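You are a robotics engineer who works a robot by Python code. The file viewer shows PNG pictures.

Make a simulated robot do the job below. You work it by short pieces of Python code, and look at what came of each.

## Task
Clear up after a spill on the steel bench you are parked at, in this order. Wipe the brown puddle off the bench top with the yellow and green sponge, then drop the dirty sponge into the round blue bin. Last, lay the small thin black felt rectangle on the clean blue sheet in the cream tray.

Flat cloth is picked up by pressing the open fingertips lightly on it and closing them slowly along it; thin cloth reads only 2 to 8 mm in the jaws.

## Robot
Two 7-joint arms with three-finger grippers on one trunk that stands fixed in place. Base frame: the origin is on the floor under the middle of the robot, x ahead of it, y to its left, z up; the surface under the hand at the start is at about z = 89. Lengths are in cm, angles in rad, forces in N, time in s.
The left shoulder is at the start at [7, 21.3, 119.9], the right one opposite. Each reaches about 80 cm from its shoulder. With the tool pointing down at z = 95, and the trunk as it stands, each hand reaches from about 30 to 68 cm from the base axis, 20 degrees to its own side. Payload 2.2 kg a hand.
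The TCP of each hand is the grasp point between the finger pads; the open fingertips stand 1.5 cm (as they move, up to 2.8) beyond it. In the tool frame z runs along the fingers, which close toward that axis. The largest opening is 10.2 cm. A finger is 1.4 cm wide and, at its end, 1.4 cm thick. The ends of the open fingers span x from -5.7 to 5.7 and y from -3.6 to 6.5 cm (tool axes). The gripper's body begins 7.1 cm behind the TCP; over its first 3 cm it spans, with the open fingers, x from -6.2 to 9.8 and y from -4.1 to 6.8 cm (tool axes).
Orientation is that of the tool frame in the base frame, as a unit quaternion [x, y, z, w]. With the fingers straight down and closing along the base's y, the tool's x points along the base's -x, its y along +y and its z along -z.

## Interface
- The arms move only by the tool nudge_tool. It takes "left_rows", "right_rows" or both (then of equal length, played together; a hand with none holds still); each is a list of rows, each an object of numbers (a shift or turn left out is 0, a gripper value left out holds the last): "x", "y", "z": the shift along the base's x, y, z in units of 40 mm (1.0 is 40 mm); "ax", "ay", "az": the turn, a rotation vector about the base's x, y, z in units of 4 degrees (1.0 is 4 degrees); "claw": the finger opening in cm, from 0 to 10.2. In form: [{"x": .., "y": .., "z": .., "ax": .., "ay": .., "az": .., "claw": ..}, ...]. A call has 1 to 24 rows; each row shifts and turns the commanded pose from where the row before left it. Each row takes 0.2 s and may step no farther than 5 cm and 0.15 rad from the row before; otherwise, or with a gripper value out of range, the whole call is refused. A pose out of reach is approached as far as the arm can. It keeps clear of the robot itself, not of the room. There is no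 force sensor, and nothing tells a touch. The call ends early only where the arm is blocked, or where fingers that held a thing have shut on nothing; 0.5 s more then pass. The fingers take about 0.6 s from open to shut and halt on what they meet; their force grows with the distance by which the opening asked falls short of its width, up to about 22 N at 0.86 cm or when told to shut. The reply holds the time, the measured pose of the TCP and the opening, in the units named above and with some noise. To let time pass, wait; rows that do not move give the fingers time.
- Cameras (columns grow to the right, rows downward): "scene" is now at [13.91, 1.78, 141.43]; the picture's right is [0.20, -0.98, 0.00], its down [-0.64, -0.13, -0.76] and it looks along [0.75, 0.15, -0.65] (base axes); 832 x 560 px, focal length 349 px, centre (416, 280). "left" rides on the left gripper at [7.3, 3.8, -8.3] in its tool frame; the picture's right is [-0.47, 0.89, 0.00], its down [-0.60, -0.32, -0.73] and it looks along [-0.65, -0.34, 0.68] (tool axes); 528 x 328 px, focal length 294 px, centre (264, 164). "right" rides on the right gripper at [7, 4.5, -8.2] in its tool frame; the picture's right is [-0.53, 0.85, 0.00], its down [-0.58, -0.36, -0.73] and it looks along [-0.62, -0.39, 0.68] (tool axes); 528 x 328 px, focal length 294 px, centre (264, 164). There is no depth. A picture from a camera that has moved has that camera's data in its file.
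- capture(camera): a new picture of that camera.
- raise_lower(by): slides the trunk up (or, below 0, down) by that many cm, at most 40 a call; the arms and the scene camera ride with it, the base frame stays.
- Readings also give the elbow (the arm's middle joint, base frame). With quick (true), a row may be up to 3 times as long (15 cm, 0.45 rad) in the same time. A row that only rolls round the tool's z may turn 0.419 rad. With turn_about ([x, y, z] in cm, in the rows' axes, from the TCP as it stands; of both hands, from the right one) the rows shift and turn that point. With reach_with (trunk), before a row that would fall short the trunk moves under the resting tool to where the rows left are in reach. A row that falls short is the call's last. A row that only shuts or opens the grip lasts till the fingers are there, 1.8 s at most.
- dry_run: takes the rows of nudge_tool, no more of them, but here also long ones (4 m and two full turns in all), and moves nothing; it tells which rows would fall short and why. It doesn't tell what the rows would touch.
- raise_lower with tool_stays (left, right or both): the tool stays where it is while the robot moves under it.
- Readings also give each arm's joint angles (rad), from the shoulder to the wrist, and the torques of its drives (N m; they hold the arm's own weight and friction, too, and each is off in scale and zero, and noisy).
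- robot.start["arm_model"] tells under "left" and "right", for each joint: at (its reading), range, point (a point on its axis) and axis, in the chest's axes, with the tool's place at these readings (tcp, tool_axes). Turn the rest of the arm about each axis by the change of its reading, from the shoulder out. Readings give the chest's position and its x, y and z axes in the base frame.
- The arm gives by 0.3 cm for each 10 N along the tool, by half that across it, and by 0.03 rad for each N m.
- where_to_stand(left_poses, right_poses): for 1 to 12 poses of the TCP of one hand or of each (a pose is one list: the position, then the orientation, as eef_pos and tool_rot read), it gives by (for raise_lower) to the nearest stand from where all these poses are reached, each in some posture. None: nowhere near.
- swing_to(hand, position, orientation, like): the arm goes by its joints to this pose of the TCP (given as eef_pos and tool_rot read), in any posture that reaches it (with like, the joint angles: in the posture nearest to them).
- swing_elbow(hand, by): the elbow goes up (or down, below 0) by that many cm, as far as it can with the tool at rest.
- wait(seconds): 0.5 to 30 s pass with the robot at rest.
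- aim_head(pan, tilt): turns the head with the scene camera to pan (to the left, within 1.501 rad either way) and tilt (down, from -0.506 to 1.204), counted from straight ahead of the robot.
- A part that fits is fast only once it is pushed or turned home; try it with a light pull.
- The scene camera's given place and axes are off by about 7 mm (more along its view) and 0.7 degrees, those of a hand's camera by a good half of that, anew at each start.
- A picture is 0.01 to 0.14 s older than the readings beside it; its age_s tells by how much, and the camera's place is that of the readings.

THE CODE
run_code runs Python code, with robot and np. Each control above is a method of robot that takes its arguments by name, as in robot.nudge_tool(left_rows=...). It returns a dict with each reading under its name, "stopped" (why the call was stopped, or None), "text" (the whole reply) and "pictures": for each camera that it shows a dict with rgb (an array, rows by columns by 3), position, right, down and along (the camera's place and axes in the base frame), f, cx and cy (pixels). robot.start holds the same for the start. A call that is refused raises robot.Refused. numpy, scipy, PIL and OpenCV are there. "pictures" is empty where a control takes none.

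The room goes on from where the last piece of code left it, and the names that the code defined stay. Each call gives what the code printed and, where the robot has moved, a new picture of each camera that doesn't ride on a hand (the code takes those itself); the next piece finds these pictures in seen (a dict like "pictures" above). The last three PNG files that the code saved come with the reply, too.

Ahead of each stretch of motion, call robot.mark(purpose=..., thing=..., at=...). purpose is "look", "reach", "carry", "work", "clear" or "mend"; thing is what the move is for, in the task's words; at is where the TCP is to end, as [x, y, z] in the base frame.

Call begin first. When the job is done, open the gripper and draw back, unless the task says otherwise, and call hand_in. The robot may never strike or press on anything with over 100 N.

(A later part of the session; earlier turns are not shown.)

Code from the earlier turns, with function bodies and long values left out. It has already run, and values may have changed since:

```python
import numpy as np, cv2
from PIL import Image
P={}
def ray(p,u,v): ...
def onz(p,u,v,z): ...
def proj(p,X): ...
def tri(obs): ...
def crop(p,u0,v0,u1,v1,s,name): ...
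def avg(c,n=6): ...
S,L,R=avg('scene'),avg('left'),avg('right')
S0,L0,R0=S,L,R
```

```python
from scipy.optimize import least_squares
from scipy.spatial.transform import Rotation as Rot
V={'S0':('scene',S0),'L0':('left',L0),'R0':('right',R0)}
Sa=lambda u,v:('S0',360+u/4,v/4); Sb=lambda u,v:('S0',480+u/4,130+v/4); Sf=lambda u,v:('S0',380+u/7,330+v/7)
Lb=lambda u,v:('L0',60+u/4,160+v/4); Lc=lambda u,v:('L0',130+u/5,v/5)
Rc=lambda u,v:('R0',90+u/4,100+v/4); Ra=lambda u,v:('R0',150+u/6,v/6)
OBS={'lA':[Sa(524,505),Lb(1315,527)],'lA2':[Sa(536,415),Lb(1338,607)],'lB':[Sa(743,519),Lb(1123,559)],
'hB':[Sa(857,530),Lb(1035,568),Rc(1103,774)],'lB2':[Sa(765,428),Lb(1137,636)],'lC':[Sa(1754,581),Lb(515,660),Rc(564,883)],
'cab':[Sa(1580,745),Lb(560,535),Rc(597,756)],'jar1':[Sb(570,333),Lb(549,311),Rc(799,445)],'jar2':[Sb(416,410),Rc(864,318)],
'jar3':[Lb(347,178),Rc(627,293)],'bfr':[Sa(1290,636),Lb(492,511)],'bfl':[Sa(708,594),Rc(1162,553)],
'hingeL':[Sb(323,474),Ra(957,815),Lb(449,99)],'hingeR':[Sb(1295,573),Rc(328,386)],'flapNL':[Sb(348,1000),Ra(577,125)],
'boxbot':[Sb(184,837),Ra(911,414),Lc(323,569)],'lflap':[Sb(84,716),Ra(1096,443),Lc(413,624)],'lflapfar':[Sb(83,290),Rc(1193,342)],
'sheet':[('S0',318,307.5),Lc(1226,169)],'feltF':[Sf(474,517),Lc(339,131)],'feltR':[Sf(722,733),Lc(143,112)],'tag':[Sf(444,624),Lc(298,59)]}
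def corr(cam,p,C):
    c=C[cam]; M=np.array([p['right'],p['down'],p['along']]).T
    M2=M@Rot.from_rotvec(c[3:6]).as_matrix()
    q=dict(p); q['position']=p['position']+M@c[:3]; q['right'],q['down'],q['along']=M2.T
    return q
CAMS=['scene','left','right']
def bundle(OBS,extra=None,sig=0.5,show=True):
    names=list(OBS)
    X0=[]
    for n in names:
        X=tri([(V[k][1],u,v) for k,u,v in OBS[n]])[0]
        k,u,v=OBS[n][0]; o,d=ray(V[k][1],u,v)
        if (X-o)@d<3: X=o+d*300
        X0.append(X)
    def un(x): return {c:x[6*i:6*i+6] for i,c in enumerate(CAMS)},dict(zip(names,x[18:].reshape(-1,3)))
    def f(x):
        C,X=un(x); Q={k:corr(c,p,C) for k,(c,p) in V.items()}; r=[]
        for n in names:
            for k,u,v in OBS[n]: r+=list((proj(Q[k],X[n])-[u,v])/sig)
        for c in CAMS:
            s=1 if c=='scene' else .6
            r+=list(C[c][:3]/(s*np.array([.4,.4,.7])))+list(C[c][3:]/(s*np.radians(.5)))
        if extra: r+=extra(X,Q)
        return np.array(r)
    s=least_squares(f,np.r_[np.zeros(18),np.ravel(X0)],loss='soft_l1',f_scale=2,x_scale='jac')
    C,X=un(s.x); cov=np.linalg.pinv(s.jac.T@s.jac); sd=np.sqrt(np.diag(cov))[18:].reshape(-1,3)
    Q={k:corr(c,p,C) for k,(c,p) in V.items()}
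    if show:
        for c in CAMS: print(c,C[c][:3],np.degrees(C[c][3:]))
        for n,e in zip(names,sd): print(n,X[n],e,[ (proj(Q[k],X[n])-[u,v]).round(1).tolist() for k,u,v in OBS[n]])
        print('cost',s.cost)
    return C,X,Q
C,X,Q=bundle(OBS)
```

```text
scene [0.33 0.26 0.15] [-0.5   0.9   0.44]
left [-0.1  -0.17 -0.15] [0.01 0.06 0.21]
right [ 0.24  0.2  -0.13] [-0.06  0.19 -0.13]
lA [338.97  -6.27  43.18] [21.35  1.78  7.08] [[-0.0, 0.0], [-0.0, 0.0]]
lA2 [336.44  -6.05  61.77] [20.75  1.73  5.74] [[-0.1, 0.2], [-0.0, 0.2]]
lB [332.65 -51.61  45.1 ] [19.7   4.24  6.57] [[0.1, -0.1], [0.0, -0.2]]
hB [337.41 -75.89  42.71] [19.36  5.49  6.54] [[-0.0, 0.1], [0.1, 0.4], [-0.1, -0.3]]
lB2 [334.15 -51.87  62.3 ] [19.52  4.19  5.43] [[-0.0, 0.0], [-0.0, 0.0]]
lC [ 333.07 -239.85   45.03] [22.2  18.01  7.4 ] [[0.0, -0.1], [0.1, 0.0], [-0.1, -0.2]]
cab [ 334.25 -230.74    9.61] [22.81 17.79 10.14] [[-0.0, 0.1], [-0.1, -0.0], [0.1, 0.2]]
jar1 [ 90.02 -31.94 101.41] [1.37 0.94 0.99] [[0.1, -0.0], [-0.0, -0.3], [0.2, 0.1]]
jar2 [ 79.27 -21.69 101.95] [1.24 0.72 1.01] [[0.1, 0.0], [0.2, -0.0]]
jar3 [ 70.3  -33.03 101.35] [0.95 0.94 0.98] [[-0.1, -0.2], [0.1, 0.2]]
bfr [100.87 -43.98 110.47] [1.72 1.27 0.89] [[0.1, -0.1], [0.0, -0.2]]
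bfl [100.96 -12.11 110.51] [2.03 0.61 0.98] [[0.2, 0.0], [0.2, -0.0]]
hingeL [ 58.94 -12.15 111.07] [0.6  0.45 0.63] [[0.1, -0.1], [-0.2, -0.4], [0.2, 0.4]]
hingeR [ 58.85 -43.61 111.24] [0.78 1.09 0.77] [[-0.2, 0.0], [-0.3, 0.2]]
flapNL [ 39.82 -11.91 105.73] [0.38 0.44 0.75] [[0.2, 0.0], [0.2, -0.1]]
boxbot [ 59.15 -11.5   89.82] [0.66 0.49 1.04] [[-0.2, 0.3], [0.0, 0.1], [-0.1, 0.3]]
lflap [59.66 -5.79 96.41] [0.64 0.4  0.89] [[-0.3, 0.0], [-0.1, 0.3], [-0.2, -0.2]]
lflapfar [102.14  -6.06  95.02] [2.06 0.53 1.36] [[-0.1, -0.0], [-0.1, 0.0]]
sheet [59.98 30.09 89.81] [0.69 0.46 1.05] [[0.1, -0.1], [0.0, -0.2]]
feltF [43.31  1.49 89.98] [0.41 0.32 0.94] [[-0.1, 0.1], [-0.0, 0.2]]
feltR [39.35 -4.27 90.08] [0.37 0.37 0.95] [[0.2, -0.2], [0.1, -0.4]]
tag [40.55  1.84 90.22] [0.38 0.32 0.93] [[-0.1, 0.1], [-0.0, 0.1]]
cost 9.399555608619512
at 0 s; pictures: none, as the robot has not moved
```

```python
Sq,Lq,Rq=Q['S0'],Q['L0'],Q['R0']
zb=89.6
sp=lambda u,v,z: onz(Sq,530+u/8,385+v/8,z)
for h in (2.5,3,3.5):
    top=np.array([sp(u,v,zb+h) for u,v in [(207,188),(548,178),(795,722),(402,740)]])
    print(h,top.tolist().__len__(),top[:,:2].round(2).tolist(),np.linalg.norm(top-np.roll(top,-1,0),axis=1))
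print('bottom',[sp(u,v,zb) for u,v in [(183,295),(340,755),(400,797),(700,785)]])
c=[(380+474/7,330+517/7),(380+722/7,330+733/7),(380+578/7,330+905/7),(380+325/7,330+670/7)]
print(' felt',[onz(Sq,u,v,zb+.3) for u,v in c])
c=[(380+215/7,330+103/7),(380+458/7,330+190/7),(380+435/7,330+345/7),(380+225/7,330+455/7),(380+87/7,330+300/7)]
print(' puddle',[onz(Sq,u,v,zb) for u,v in c])
print(' sheet',[onz(Sq,u,v,zb+.3) for u,v in [(191,302.5),(318,307.5),(288,392.5),(129,386)]])
print(' edge',[onz(Sq,u,v,zb) for u,v in [(300,440),(500,481),(600,500),(800,540)]])
print(' tray edge',[onz(Sq,u,v,zb+2) for u,v in [(300,410),(380,240)]])
# bin rim
rimS=[Sa(*a)[1:] for a in [(28,672),(120,578),(290,560),(470,587),(563,675),(500,752),(400,782),(290,785),(120,757)]]
rimL=[Lb(*a)[1:] for a in [(790,152),(900,88),(1060,64),(1200,92),(1286,185),(1210,305),(1000,356),(860,335)]]
def f(x): return [np.linalg.norm(onz(q,u,v,x[2])[:2]-x[:2])-x[3] for q,rr in ((Sq,rimS),(Lq,rimL)) for u,v in rr]
s=least_squares(f,[70,10,114,10]);print('bin',s.x,np.abs(s.fun).max()); BIN=s.x
print('bin base front',onz(Sq,428,307,zb))
R0m=Rot.from_quat([0,1,0,0])
def ori(yaw,tilt=0,tdir=0):
    # yaw from start orientation; the fingers lean by tilt toward heading tdir
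    ax=np.array([np.sin(np.radians(tdir)),-np.cos(np.radians(tdir)),0])
    return Rot.from_rotvec(ax*np.radians(tilt))*Rot.from_euler('z',yaw,degrees=True)*R0m
print(ori(101,15,11).as_matrix())
def longrow(p0,r0,p1,r1):
    d=(np.array(p1)-p0)/4; a=np.degrees((r1*r0.inv()).as_rotvec())/4
    return dict(zip(['x','y','z','ax','ay','az'],map(float,np.r_[d,a])))
p0=np.array(robot.start['right_eef_pos']); r0=Rot.from_quat(robot.start['right_tool_rot'])
W=[(p0,r0),([29,-21,102],ori(101,15,11)),([39,-19,92.5],ori(101,15,11)),([39,-3,96],ori(101,15,11)),([50,14,92.5],ori(101,15,11)),([47,5,122],ori(110,30,20)),([68,10,121],ori(115,50,25))]
print(robot.dry_run(right_rows=[longrow(np.array(a[0]),a[1],*b) for a,b in zip(W,W[1:])])['text'])
```

```text
2.5 4 [[44.33, -14.67], [45.72, -21.05], [36.38, -23.03], [34.93, -16.65]] [6.53 9.55 6.54 9.61]
3 4 [[44.02, -14.5], [45.4, -20.82], [36.15, -22.78], [34.71, -16.47]] [6.47 9.45 6.47 9.52]
3.5 4 [[43.71, -14.34], [45.07, -20.59], [35.92, -22.53], [34.5, -16.28]] [6.4  9.36 6.4  9.42]
bottom [array([ 43.51, -14.77,  89.6 ]), array([ 35.56, -16.49,  89.6 ]), array([ 35.06, -17.39,  89.6 ]), array([ 36.18, -22.42,  89.6 ])]
 felt [array([43.38,  1.47, 89.9 ]), array([39.4 , -4.26, 89.9 ]), array([35.34, -1.53, 89.9 ]), array([39.23,  4.24, 89.9 ])]
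 puddle [array([54.15,  9.57, 89.6 ]), array([52.54,  2.9 , 89.6 ]), array([47.88,  2.91, 89.6 ]), array([44.05,  7.37, 89.6 ]), array([47.58, 11.5 , 89.6 ])]
 sheet [array([56.38, 56.53, 89.9 ]), array([59.85, 30.06, 89.9 ]), array([40.63, 27.33, 89.9 ]), array([36.96, 53.68, 89.9 ])]
 edge [array([33.85, 22.23, 89.6 ]), array([33.56, -6.77, 89.6 ]), array([ 33.62, -19.66,  89.6 ]), array([ 33.49, -42.74,  89.6 ])]
 tray edge [array([37.32, 23.36, 91.6 ]), array([83.43, 23.07, 91.6 ])]
bin [ 74.53   9.19 115.85  12.13] 0.5279925743861842
bin base front [64.44  7.93 89.6 ]
[[ 0.19 -0.95  0.25]
 [-0.98 -0.18  0.05]
 [ 0.   -0.26 -0.97]]
right hand would fall short: row 1, 2 (row 1: joint 4 at its end (1 is at the shoulder); short by 10.8 cm and 0.454 rad; another posture of the arm reaches the last pose; with reach_with the robot looks for a place from which the rows are in reach)
at 0 s; pictures: scene
```

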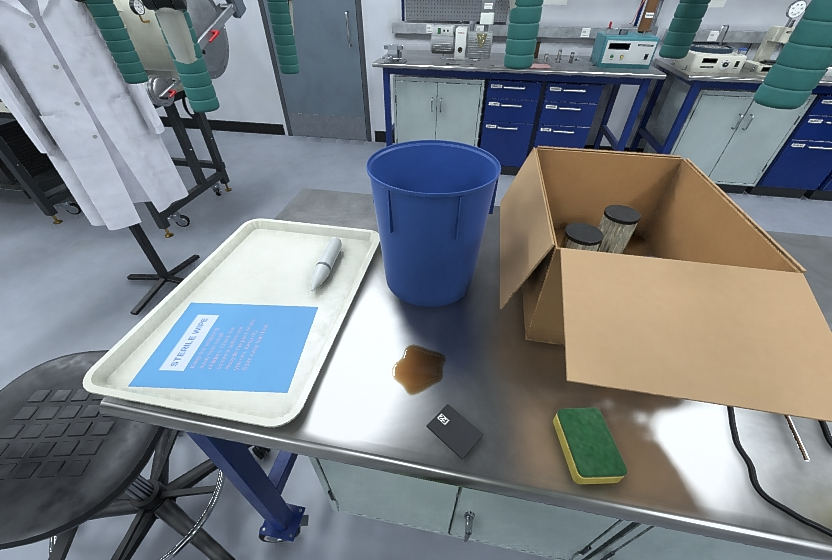

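```python
from scipy.interpolate import PchipInterpolator
AM=robot.start['arm_model']
def fk(h,q):
    m=AM[h]; T=np.eye(4); pts=[];axs=[]
    for i in range(7):
        a=np.array(m['axis'][i]);a/=np.linalg.norm(a);p=np.array(m['point'][i])
        pts.append(T[:3,:3]@p+T[:3,3]);axs.append(T[:3,:3]@a)
        Rm=Rot.from_rotvec(a*(q[i]-m['at'][i])).as_matrix();G=np.eye(4);G[:3,:3]=Rm;G[:3,3]=p-Rm@p;T=T@G
    return np.array(pts),np.array(axs),T[:3,:3]@m['tcp']+T[:3,3]
for j4 in (0.035,0.3,2.3,2.513):
    q=list(AM['right']['at']);q[3]=j4;pts,_,_=fk('right',q);print(j4,np.linalg.norm(pts[5]-pts[1]))
ST=dict(robot.start)
def pose(h): return np.array(ST[h+'_eef_pos'],float),Rot.from_quat(ST[h+'_tool_rot'])
def dry(h,W):
    W=[pose(h)]+W
    return robot.dry_run(**{h+'_rows':[longrow(np.array(a[0]),a[1],*b[:2]) for a,b in zip(W,W[1:])]})['text']
for yaw in (-18,102):
  for t in (8,14):
    print(yaw,t,dry('right',[([33,-18,108],ori(yaw,0,12)),([34,-20,98],ori(yaw,t/2,12)),([37,-19.5,92.5],ori(yaw,t,12)),([37,-6,95],ori(yaw,t,12)),([48,14,92.5],ori(yaw,t,12)),([47,2,122],ori(yaw,30,20)),([71,7,123],ori(yaw+10,55,25))]))
```

```text
0.035 58.091545491527434
0.3 58.2076620506785
2.3 29.01075108532393
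2.513 23.495334231135214
-18 8 every row is in reach
-18 14 every row is in reach
102 8 every row is in reach
102 14 every row is in reach
at 0 s; pictures: scene
```

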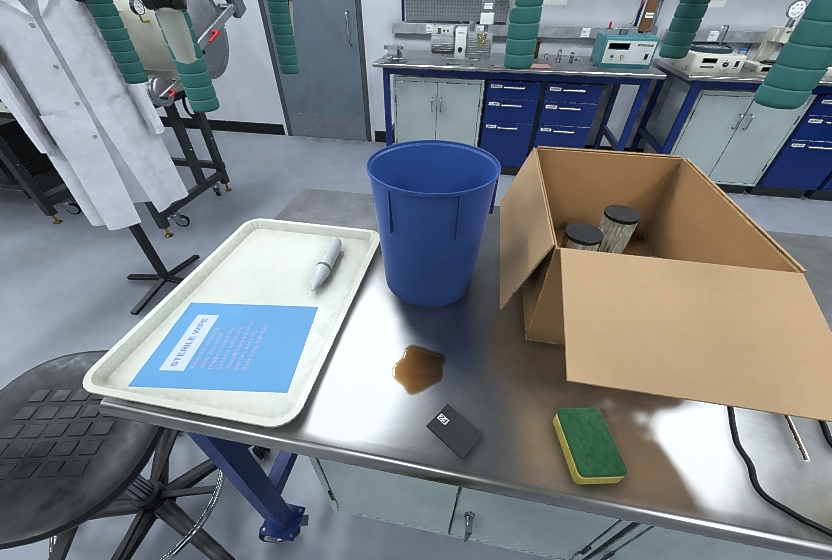

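```python
CMD={h:pose(h) for h in ('left','right')}
def upd(r):
    for k,v in r.items():
        if k not in('pictures',): ST[k]=v
def mkrows(h,W,v=3.5,w=0.11,claw=None,ease=True,smooth=True):
    p0,r0=CMD[h]
    Pn=np.array([p0]+[a[0] for a in W],float); Rv=np.array([np.zeros(3)]+[(a[1]*r0.inv()).as_rotvec() for a in W])
    d=np.maximum(np.linalg.norm(np.diff(Pn,axis=0),axis=1)/v,np.linalg.norm(np.diff(Rv,axis=0),axis=1)/w)
    s=np.r_[0,np.cumsum(np.maximum(d,1e-3))]; Y=np.c_[Pn,Rv]
    F=PchipInterpolator(s,Y) if smooth else (lambda t:np.array([np.interp(t,s,Y[:,i]) for i in range(6)]).T)
    n=max(1,int(np.ceil(s[-1]+(1.4 if ease else 0)))); wt=np.ones(n)
    if ease and n>=3:
        wt[0]=wt[-1]=.45
        if n>=5: wt[1]=wt[-2]=.85
    t=np.r_[0,np.cumsum(wt)]/wt.sum()*s[-1]; Z=F(t); rows=[]
    for i in range(n):
        row=longrow(Z[i,:3],Rot.from_rotvec(Z[i,3:])*r0,Z[i+1,:3],Rot.from_rotvec(Z[i+1,3:])*r0)
        if claw is not None: row['claw']=float(claw)
        rows.append(row)
    return rows
def show(h):
    p,r=pose(h); print('t',ST['t'],'stopped',ST['stopped'],'pos',p,'err',p-CMD[h][0],np.degrees((r*CMD[h][1].inv()).as_rotvec()),'open',ST[h+'_opening'])
    print('   q',ST[h+'_joint angles'],'tau',ST[h+'_joint torques'],'elbow',ST[h+'_elbow'],'chest',ST['chest position'])
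LOG=[]
def go(h,W,**k):
    rows=mkrows(h,W,**k); assert len(rows)<=24,len(rows)
    r=robot.nudge_tool(**{h+'_rows':rows}); upd(r); LOG.append(dict(ST))
    CMD[h]=(np.array(W[-1][0],float),W[-1][1]); show(h)
    if r['stopped']: print(r['text']); CMD[h]=pose(h)
    return r
def save(p,name,s=2):
    im=Image.fromarray(p['rgb']); im.resize((im.width*s,im.height*s),Image.BICUBIC).save(name)
robot.mark(purpose='reach',thing='yellow and green sponge',at=[37.5,-19.4,92.5])
r=go('right',[([33,-18.5,108],ori(-18))],claw=10.2)
print(r['text'])
S1,R1,L1=avg('scene'),avg('right'),avg('left')
save(R1,'a.png',3); crop(S1,500,150,832,560,3,'b.png'); save(L1,'c.png',2)
```

```text
t 2.9 stopped None pos [ 32.89 -18.46 108.04] err [-0.11  0.04  0.04] [-0.11  0.02  0.05] open 9.98
   q [2.452, 0.897, -2.175, 2.351, 2.039, -1.325, 1.548] tau [9.1, -3.73, 4.92, -2.63, 0.04, 0.1, 0.04] elbow [21.26, -43.52, 134.76] chest [-0.03, 0.02, 119.86]
t: 2.9
left_eef_pos: [36.89, 18.65, 136.99]
left_tool_rot: [0.001, 1.0, -0.001, -0.002]
left_opening: 9.98
left_joint angles: [2.751, 0.539, -2.028, 1.351, 2.491, -2.011, 0.787]
left_joint torques: [8.88, -2.89, 3.64, -3.86, -0.04, -0.04, 0.01]
left_elbow: [18.43, 34.47, 144.49]
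right_eef_pos: [32.89, -18.46, 108.04]
right_tool_rot: [0.156, 0.988, -0.001, 0.0]
right_opening: 9.98
right_joint angles: [2.452, 0.897, -2.175, 2.351, 2.039, -1.325, 1.548]
right_joint torques: [9.1, -3.73, 4.92, -2.63, 0.04, 0.1, 0.04]
right_elbow: [21.26, -43.52, 134.76]
right joints allow a turn about the tool's z of: [1.571, -4.712]
trunk travel left (down, up): [-73.6, 20.4]
chest position: [-0.03, 0.02, 119.86]
chest axes: [[1.0, 0.0, 0.0], [0.0, 1.0, 0.0002], [0.0, -0.0002, 1.0]]
head pan, tilt: [0.197, 0.705]
at 3 s; pictures: scene, a.png, b.png, c.png
```

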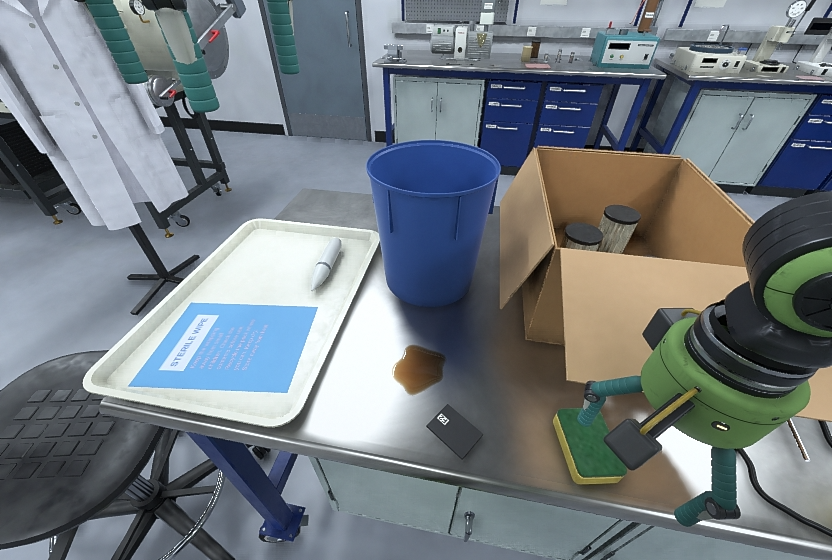

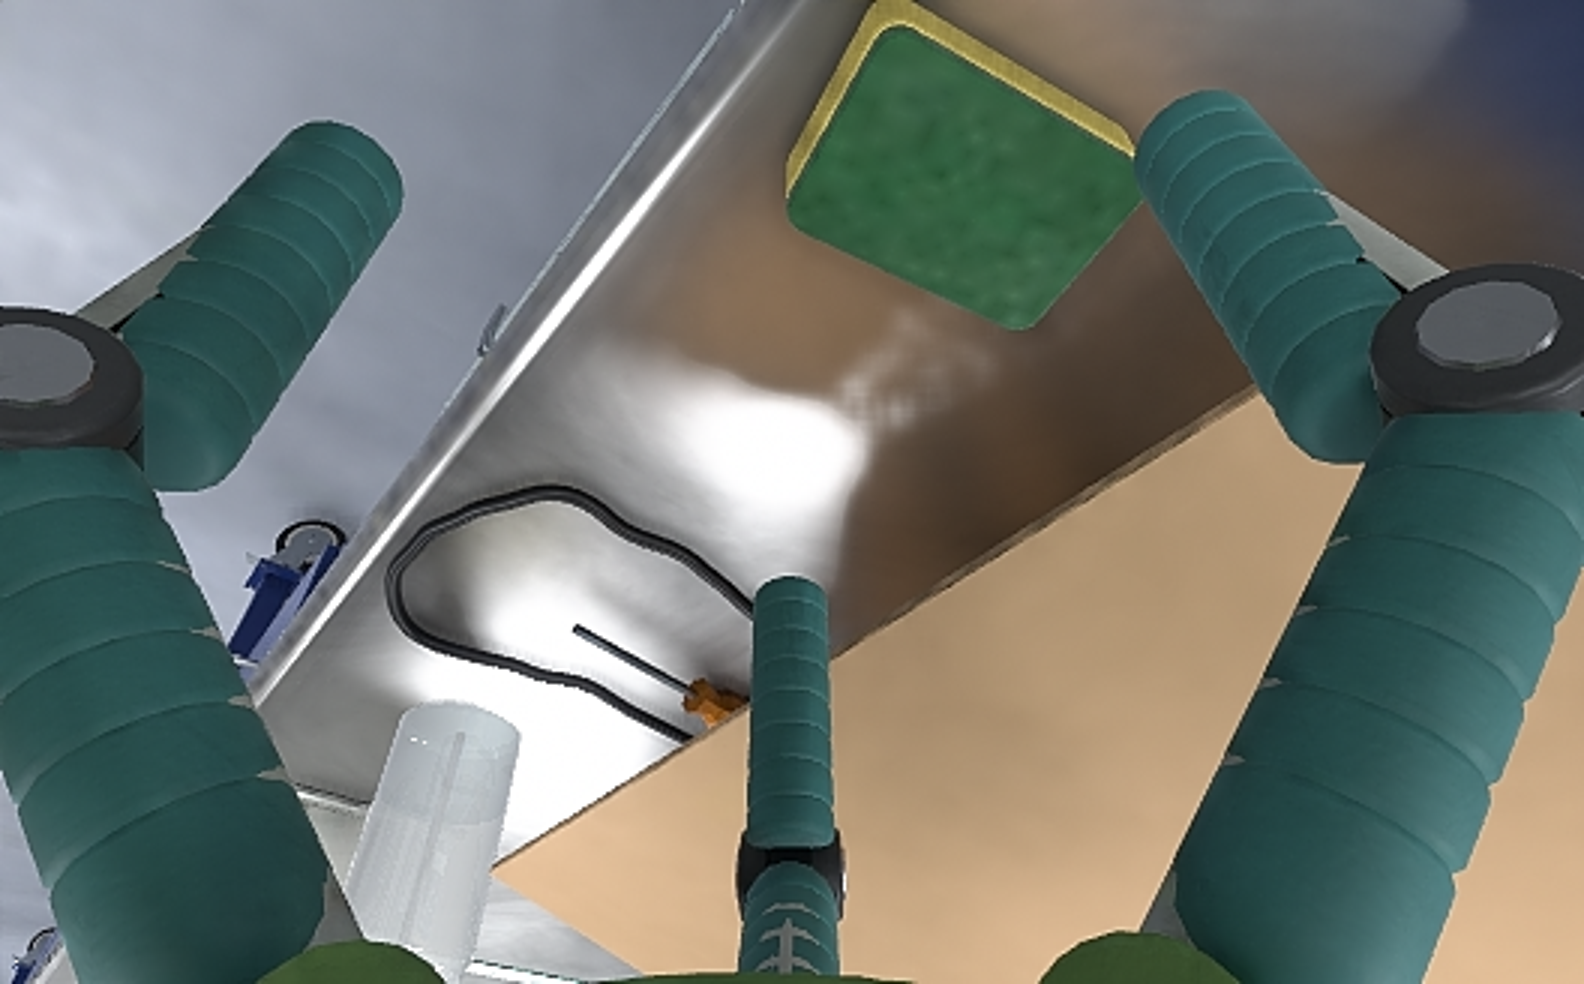

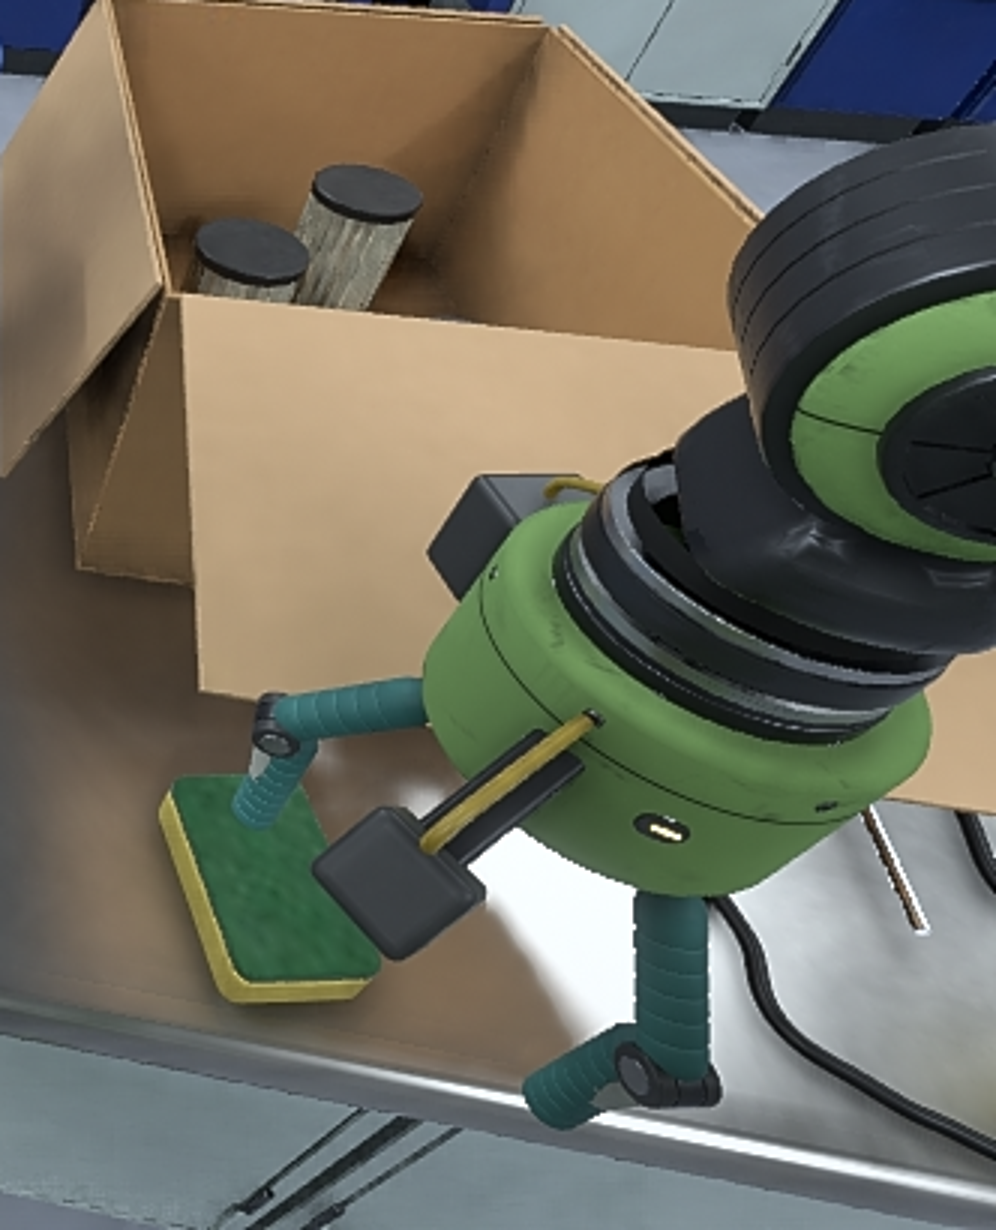

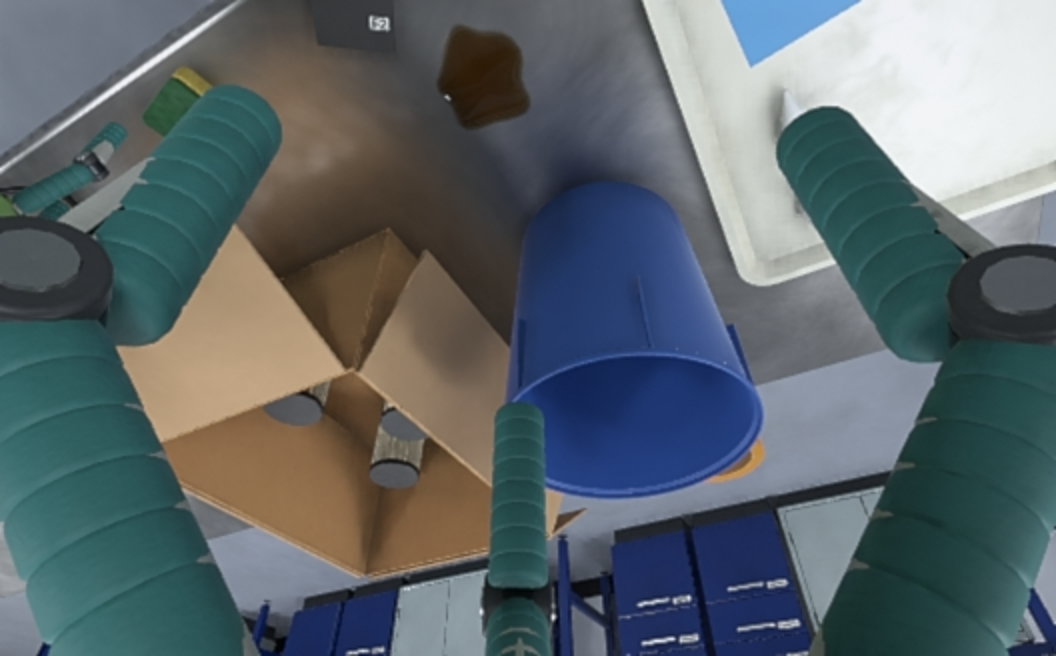

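```python
from scipy.ndimage import map_coordinates, gaussian_filter1d
def edgefit(img,a,b,half=3,lo=.18,hi=.82,n=25):
    a=np.array(a,float);b=np.array(b,float);t=(b-a)/np.linalg.norm(b-a);nn=np.array([-t[1],t[0]]);pts=[]
    s=np.arange(-half,half+.01,.1)
    for f_ in np.linspace(lo,hi,n):
        c=a+(b-a)*f_;pp=c+s[:,None]*nn
        pr=np.array([map_coordinates(img[...,k].astype(float),[pp[:,1]-.5,pp[:,0]-.5],order=1) for k in range(3)])
        g=np.linalg.norm(gaussian_filter1d(pr,6,axis=1,order=1,mode='nearest'),axis=0);pts.append(pp[np.argmax(g)])
    l=cv2.fitLine(np.array(pts,np.float32),cv2.DIST_L1,0,.01,.01).ravel()
    return np.cross([l[2],l[3],1],[l[2]+l[0],l[3]+l[1],1])
def quad(img,c,**k):
    ls=[edgefit(img,c[i],c[(i+1)%4],**k) for i in range(4)]
    o=[np.cross(ls[i-1],ls[i]) for i in range(4)];return np.array([x[:2]/x[2] for x in o])
qs=quad(S0['rgb'],[(530+u/8,385+v/8) for u,v in [(207,188),(548,178),(795,722),(402,740)]],half=2)
qr=quad(R1['rgb'],[(u/3,v/3) for u,v in [(1165,175),(1022,336),(778,218),(890,15)]],half=2.5)
print(qs,qr)
V['R1']=('right',R1)
for i in range(4): OBS[f'sp{i}']=[('S0',*qs[i]),('R1',*qr[i])]
OBS['flapNR']=[Rc(52,68),('R1',494/3,868/3)]
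OBS['sd']=[('S0',500+922/3,150+932/3),('R1',574/3,628/3)]
def extra(X,Q):
    return [(X[f'sp{i}'][2]-X['sp0'][2])/.1 for i in (1,2,3)]+[(X['flapNR'][2]-X['flapNL'][2])/.2,(X['feltF'][2]-X['feltR'][2])/.1,(X['feltF'][2]-.3-X['boxbot'][2])/.2]+[(X[k][2]-X['hingeL'][2])/.3 for k in('hingeR','bfr','bfl')]
C,X,Q=bundle(OBS,extra)
Sq=corr('scene',S1,C);Rq=Q['R1']
p,rr=pose('right')
im=cv2.resize(S1['rgb'][150:560,500:832],None,fx=3,fy=3,interpolation=cv2.INTER_CUBIC).copy()
def dr(im,pts,col,q,o=(0,0),s=1):
    uv=(proj(q,np.array(pts))-o)*s; cv2.polylines(im,[uv.round().astype(np.int32)],False,col,1,cv2.LINE_AA)
an=np.linspace(0,2*np.pi,60)
for zz,rad,col in [(-1.5,5.8,(255,0,0)),(7.1,4.5,(255,255,0)),(11,4.5,(0,255,255)),(13,3.3,(255,0,255)),(15,3.3,(255,255,255))]:
    dr(im,p+np.c_[rad*np.cos(an),rad*np.sin(an),0*an+zz],col,Sq,(500,150),3)
Image.fromarray(im).save('a.png')
for nm,(u,v) in dict(blkTopL=(482,475),blkBotL=(428,550),blkTopR=(580,476),camTop1=(385,808),cam2=(313,870),cam3=(398,960),cam4=(485,895)).items():
    print(nm,[(z,(onz(Sq,500+u/3,150+v/3,p[2]+z)-p)[:2].round(1).tolist()) for z in (7,8,9,10,11,12)])
```

```text
[[555.24 409.36]
 [597.64 406.87]
 [630.29 476.29]
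 [579.9  477.64]] [[387.17  58.16]
 [342.31 112.26]
 [258.1   72.97]
 [296.51   4.75]]
scene [0.54 0.55 0.03] [-0.26  0.89  0.34]
left [ 0.08 -0.18 -0.19] [-0.21  0.16  0.26]
right [0.05 0.38 0.05] [-0.28  0.28 -0.12]
lA [344.51  -6.32  42.89] [15.73  1.55  4.83] [[0.0, -0.0], [0.0, -0.0]]
lA2 [341.78  -6.1   61.8 ] [15.2   1.51  3.84] [[-0.1, 0.2], [-0.0, 0.2]]
lB [338.1  -52.41  44.83] [14.5   3.19  4.44] [[0.1, -0.1], [0.0, -0.2]]
hB [342.91 -77.09  42.43] [14.05  4.    4.34] [[0.0, 0.1], [0.0, 0.4], [-0.0, -0.2]]
lB2 [339.46 -52.65  62.34] [14.28  3.14  3.59] [[-0.0, 0.0], [-0.0, 0.0]]
lC [ 338.46 -243.52   44.91] [16.13 12.91  4.87] [[0.0, -0.1], [0.1, 0.1], [-0.1, -0.2]]
cab [ 339.93 -234.37    8.89] [16.71 12.84  6.89] [[-0.0, 0.1], [-0.1, 0.0], [0.1, 0.1]]
jar1 [ 91.48 -32.77 100.86] [0.82 0.58 0.52] [[0.1, -0.0], [-0.0, -0.3], [0.2, 0.1]]
jar2 [ 80.58 -22.37 101.31] [0.88 0.49 0.64] [[0.1, 0.0], [0.1, -0.0]]
jar3 [ 71.36 -33.88 100.74] [0.62 0.62 0.59] [[-0.1, -0.2], [0.1, 0.2]]
bfr [102.2  -44.84 110.28] [0.94 0.7  0.42] [[-0.0, -0.3], [-0.2, -0.2]]
bfl [101.95 -12.46 110.42] [0.97 0.43 0.44] [[0.2, -0.1], [0.2, -0.2]]
hingeL [ 59.82 -12.67 110.49] [0.36 0.31 0.35] [[0.1, -0.0], [-0.3, -0.5], [0.4, 0.4]]
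hingeR [ 59.91 -44.94 110.57] [0.49 0.58 0.39] [[-0.2, 0.1], [-0.4, 0.3]]
flapNL [ 40.45 -12.51 104.74] [0.23 0.26 0.32] [[0.1, 0.2], [0.2, 0.1]]
boxbot [ 60.16 -12.03  88.75] [0.39 0.33 0.48] [[-0.2, 0.3], [-0.0, 0.1], [0.0, 0.3]]
lflap [60.58 -6.19 95.56] [0.38 0.3  0.45] [[-0.2, -0.0], [-0.1, 0.2], [-0.1, -0.1]]
lflapfar [103.78  -6.39  94.4 ] [1.55 0.43 0.95] [[-0.0, -0.0], [-0.0, 0.0]]
sheet [60.9  30.44 88.81] [0.49 0.31 0.64] [[0.2, -0.2], [0.0, -0.2]]
feltF [43.87  1.25 89.  ] [0.29 0.26 0.47] [[-0.2, 0.0], [-0.2, 0.2]]
feltR [39.87 -4.65 89.01] [0.27 0.28 0.47] [[0.2, -0.2], [0.1, -0.4]]
tag [41.09  1.59 89.16] [0.28 0.26 0.5 ] [[-0.1, 0.0], [-0.0, 0.1]]
sp0 [ 44.63 -15.07  91.35] [0.34 0.25 0.48] [[0.1, 0.1], [0.1, -0.0]]
sp1 [ 46.3  -21.55  91.35] [0.37 0.28 0.49] [[0.1, -0.2], [-0.0, -0.1]]
sp2 [ 36.61 -23.72  91.35] [0.27 0.29 0.49] [[-0.1, -0.0], [-0.1, 0.0]]
sp3 [ 35.19 -17.13  91.35] [0.25 0.25 0.49] [[0.0, 0.2], [0.1, 0.0]]
flapNR [ 40.53 -44.54 104.65] [0.27 0.4  0.28] [[0.4, 0.0], [-0.2, 0.1]]
sd [ 43.83 -49.29  90.29] [0.36 0.59 0.53] [[0.0, -0.1], [-0.1, -0.1]]
cost 13.122297442026781
blkTopL [(7, [10.8, -1.1]), (8, [9.7, -0.3]), (9, [8.5, 0.5]), (10, [7.4, 1.3]), (11, [6.2, 2.1]), (12, [5.0, 2.9])]
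blkBotL [(7, [6.8, 1.8]), (8, [5.8, 2.5]), (9, [4.8, 3.2]), (10, [3.8, 3.9]), (11, [2.8, 4.6]), (12, [1.8, 5.2])]
blkTopR [(7, [11.4, -4.5]), (8, [10.2, -3.5]), (9, [9.1, -2.6]), (10, [7.9, -1.7]), (11, [6.7, -0.7]), (12, [5.5, 0.2])]
camTop1 [(7, [-2.8, 5.6]), (8, [-3.5, 6.1]), (9, [-4.1, 6.7]), (10, [-4.7, 7.2]), (11, [-5.3, 7.8]), (12, [-6.0, 8.3])]
cam2 [(7, [-4.9, 7.8]), (8, [-5.4, 8.3]), (9, [-6.0, 8.7]), (10, [-6.5, 9.2]), (11, [-7.1, 9.6]), (12, [-7.6, 10.1])]
cam3 [(7, [-6.7, 6.3]), (8, [-7.2, 6.8]), (9, [-7.7, 7.3]), (10, [-8.2, 7.9]), (11, [-8.7, 8.4]), (12, [-9.1, 8.9])]
cam4 [(7, [-4.8, 3.8]), (8, [-5.3, 4.4]), (9, [-5.9, 5.0]), (10, [-6.4, 5.6]), (11, [-7.0, 6.2]), (12, [-7.5, 6.8])]
at 3 s; pictures: a.png
```

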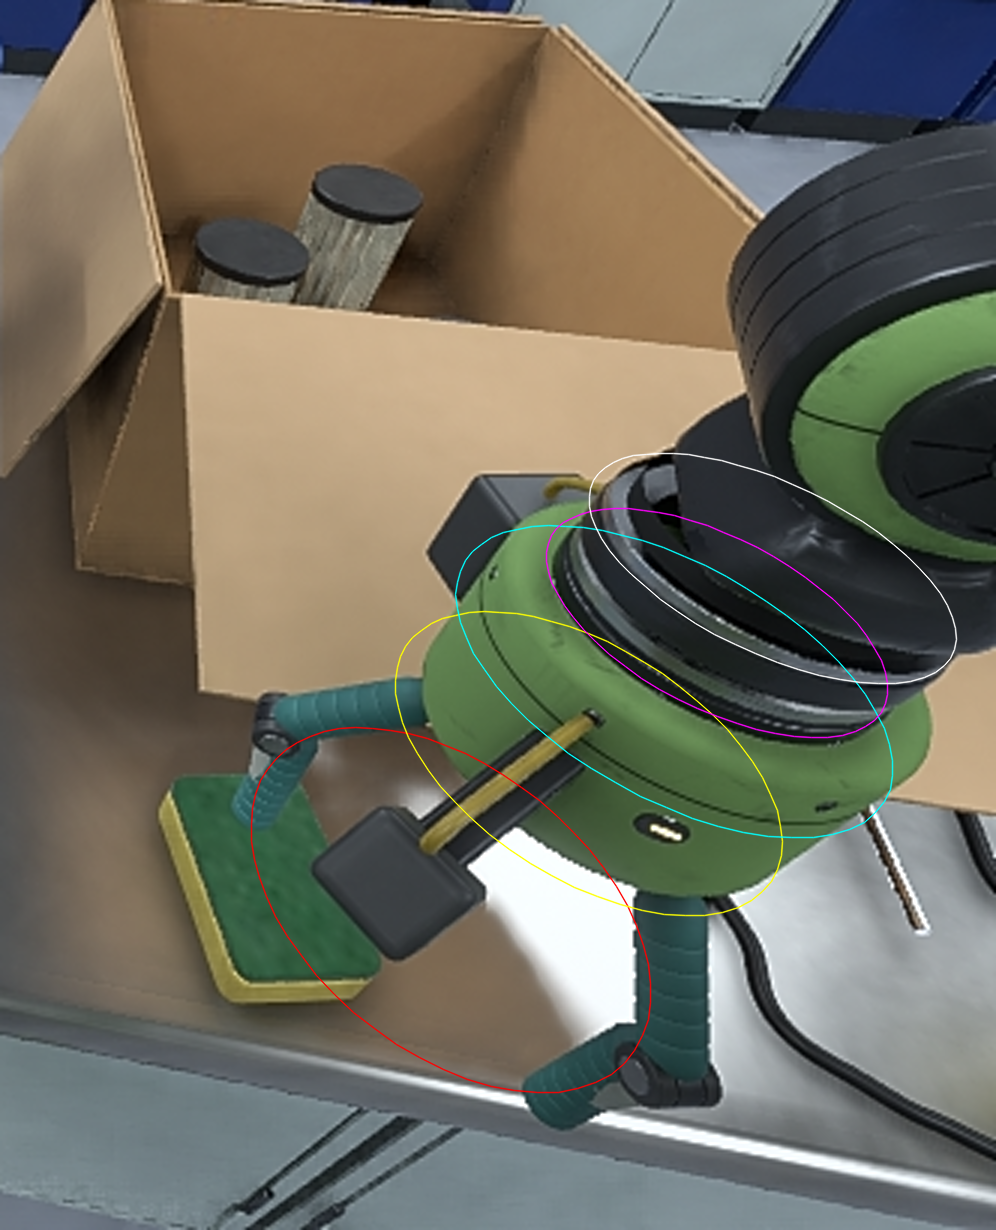

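```python
sc=np.mean([X[f'sp{i}'] for i in range(4)],0); d=(X['sp0']+X['sp1']-X['sp2']-X['sp3'])/2; syaw=np.degrees(np.arctan2(d[1],d[0])); sl=np.linalg.norm(d); su=d/sl; su[2]=0
print(sc,syaw,sl)
pre=sc-su*5.3; pre[2]=96.5
W=[([32.6,-19.6,103.5],ori(42,1,12.5)),(pre,ori(102.5,7,12.5))]
print(pre,dry('right',W))
rows=mkrows('right',W,w=.125); print(len(rows)); t=robot.dry_run(right_rows=rows)['text']; print(t)
if 'every row' in t:
    robot.mark(purpose='reach',thing='yellow and green sponge',at=[37.1,-20.2,92.0])
    r=go('right',W,w=.125)
    S2,R2,L2=avg('scene'),avg('right'),avg('left')
    save(R2,'a.png',3); crop(S2,520,300,832,560,4,'b.png'); crop(L2,0,0,200,160,6,'c.png')
```

```text
[ 40.68 -19.37  91.35] 12.461027113735852 9.801694375527457
[ 35.51 -20.51  96.5 ] every row is in reach
19
every row is in reach
t 7.3 stopped None pos [ 35.41 -20.47  96.51] err [-0.1   0.04  0.01] [-0.01 -0.09 -0.14] open 9.98
   q [2.021, 1.033, -2.176, 2.421, 1.445, -1.21, -0.429] tau [9.48, -3.97, 5.12, -0.53, -0.05, 0.0, -0.04] elbow [23.41, -45.95, 126.3] chest [-0.03, 0.04, 119.89]
at 7 s; pictures: scene, a.png, b.png, c.png
```

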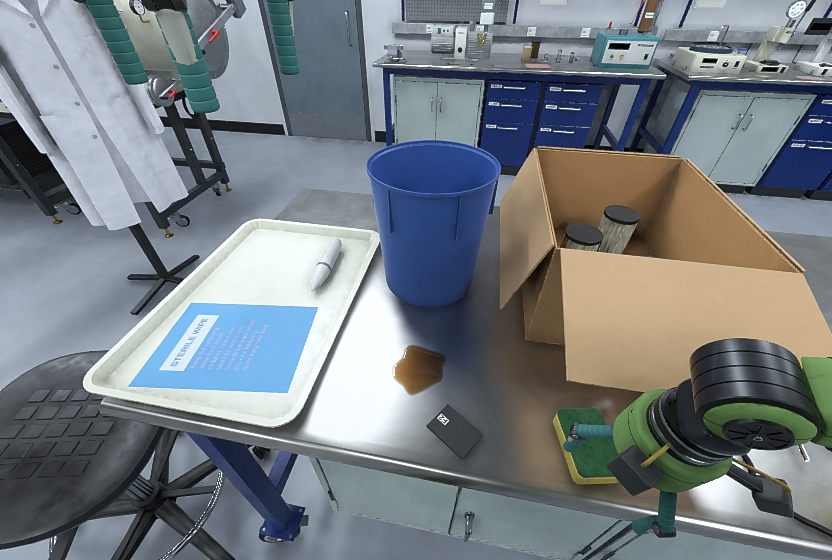

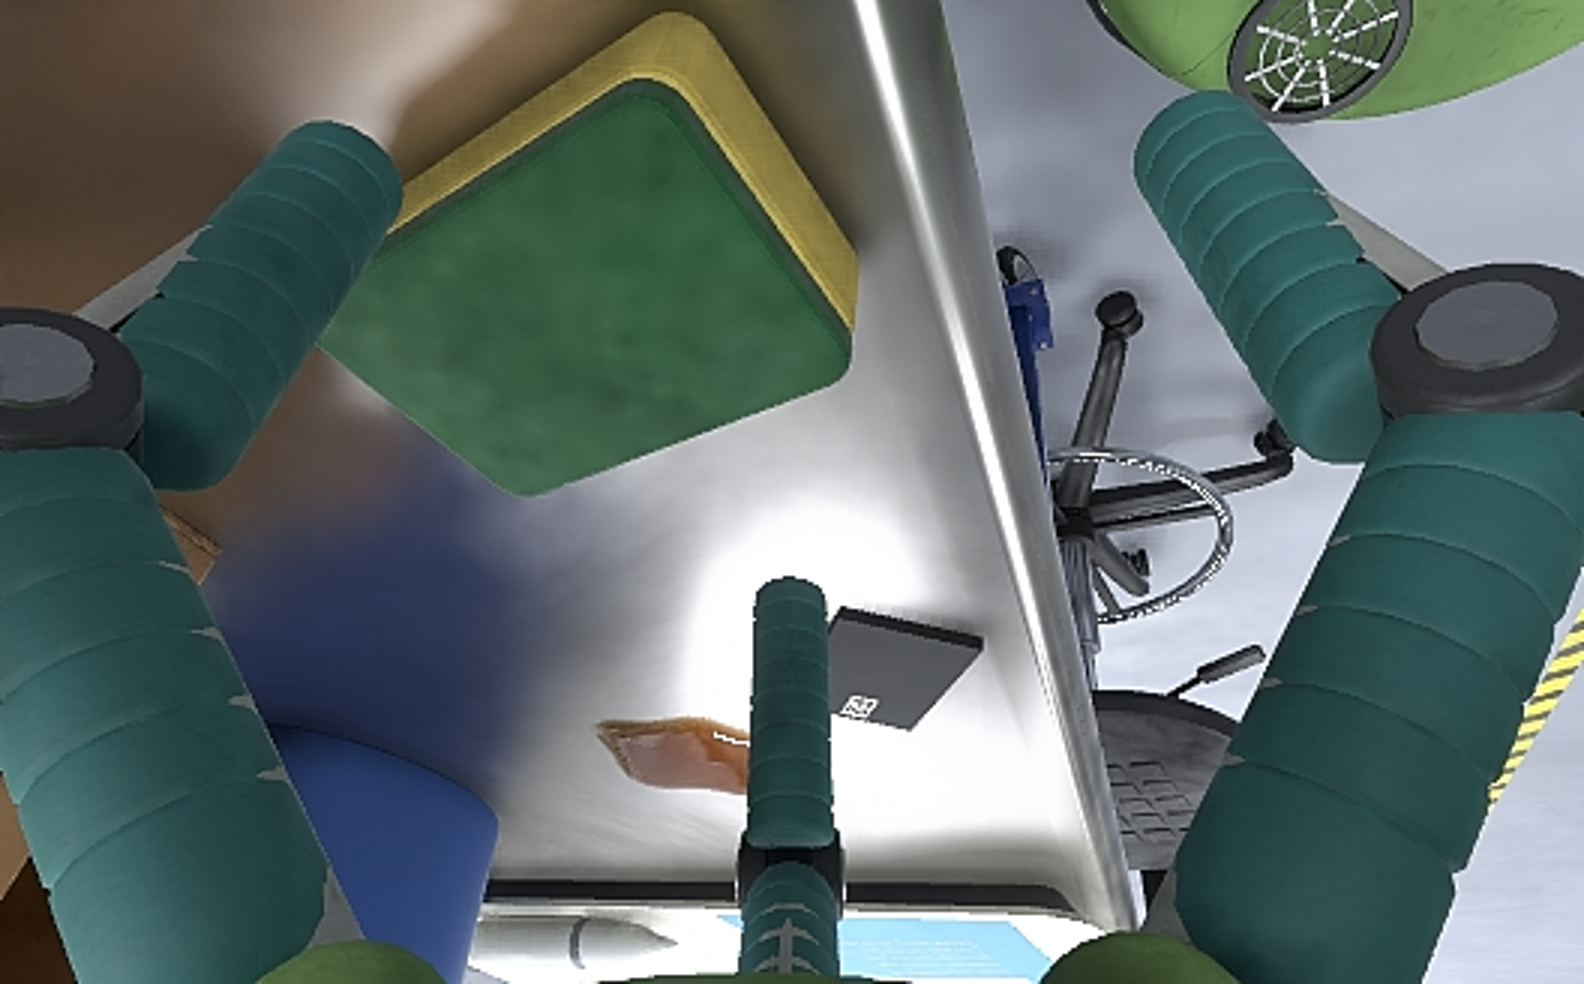

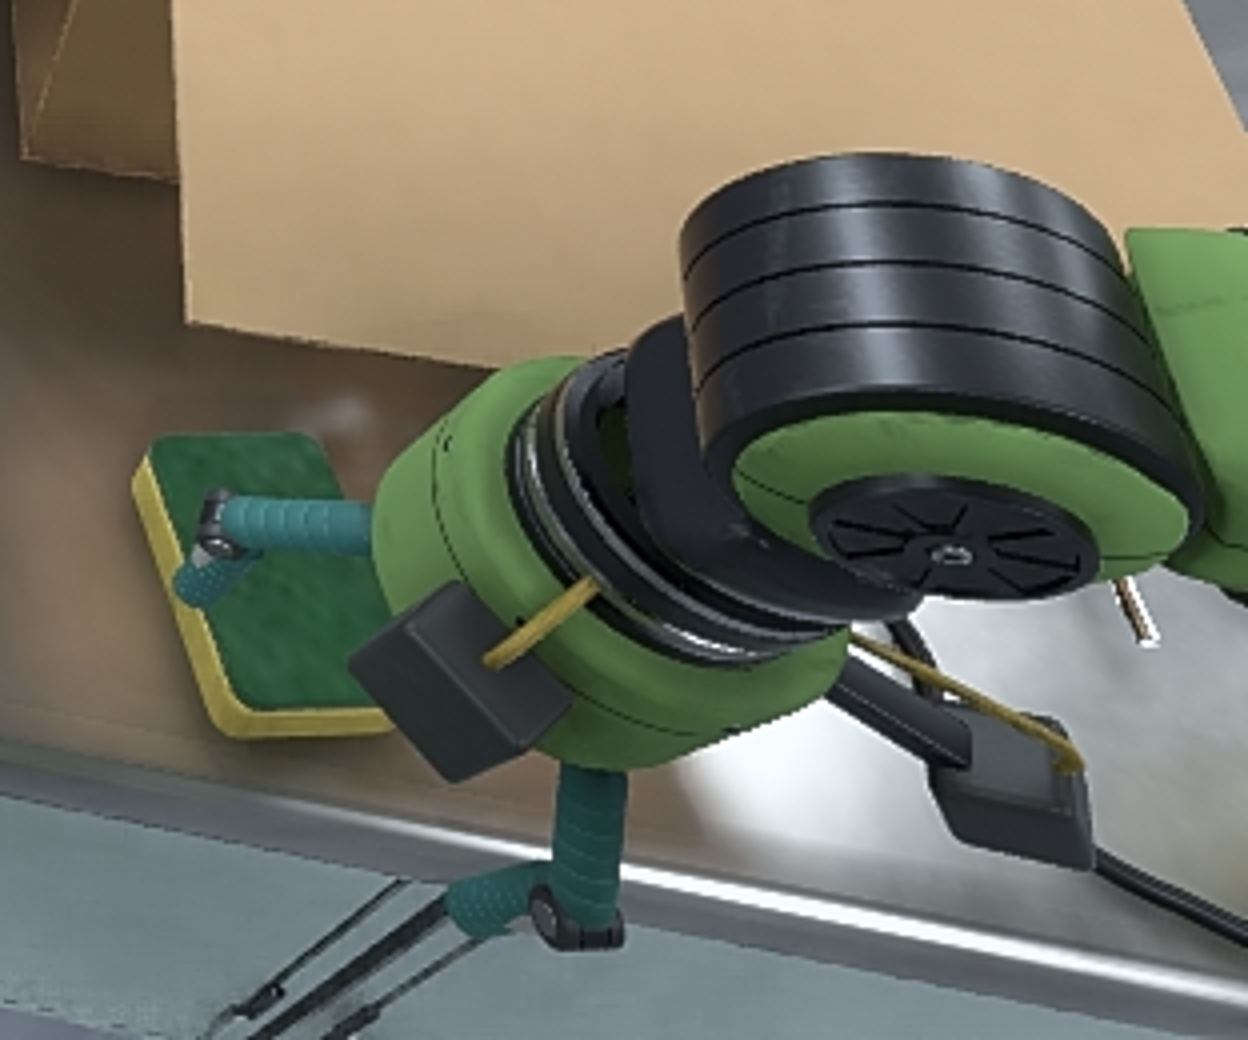

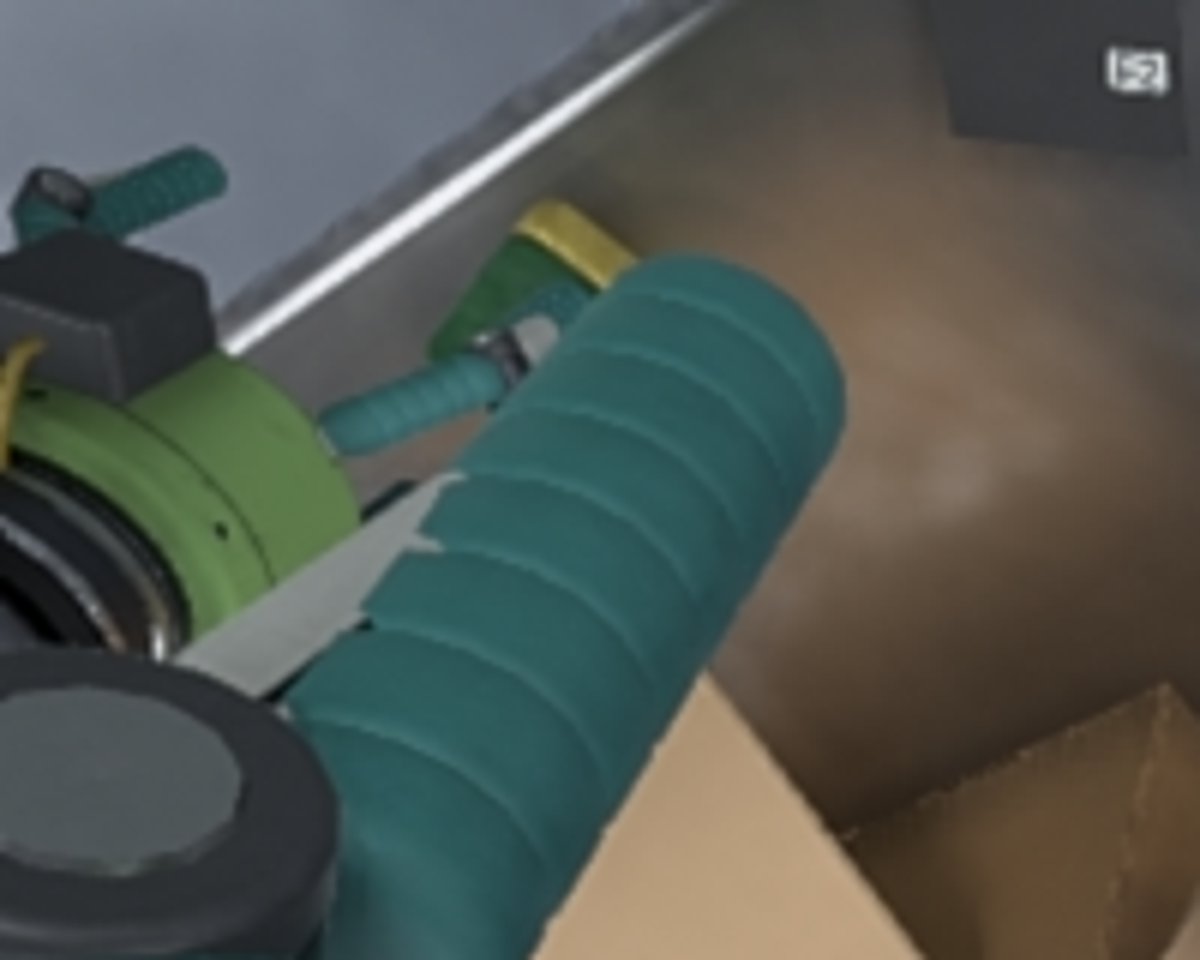

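```python
crop(R2,260,185,350,255,14,'a.png'); crop(R2,100,0,300,175,6,'b.png')
```

```text
at 7 s; pictures: a.png, b.png
```

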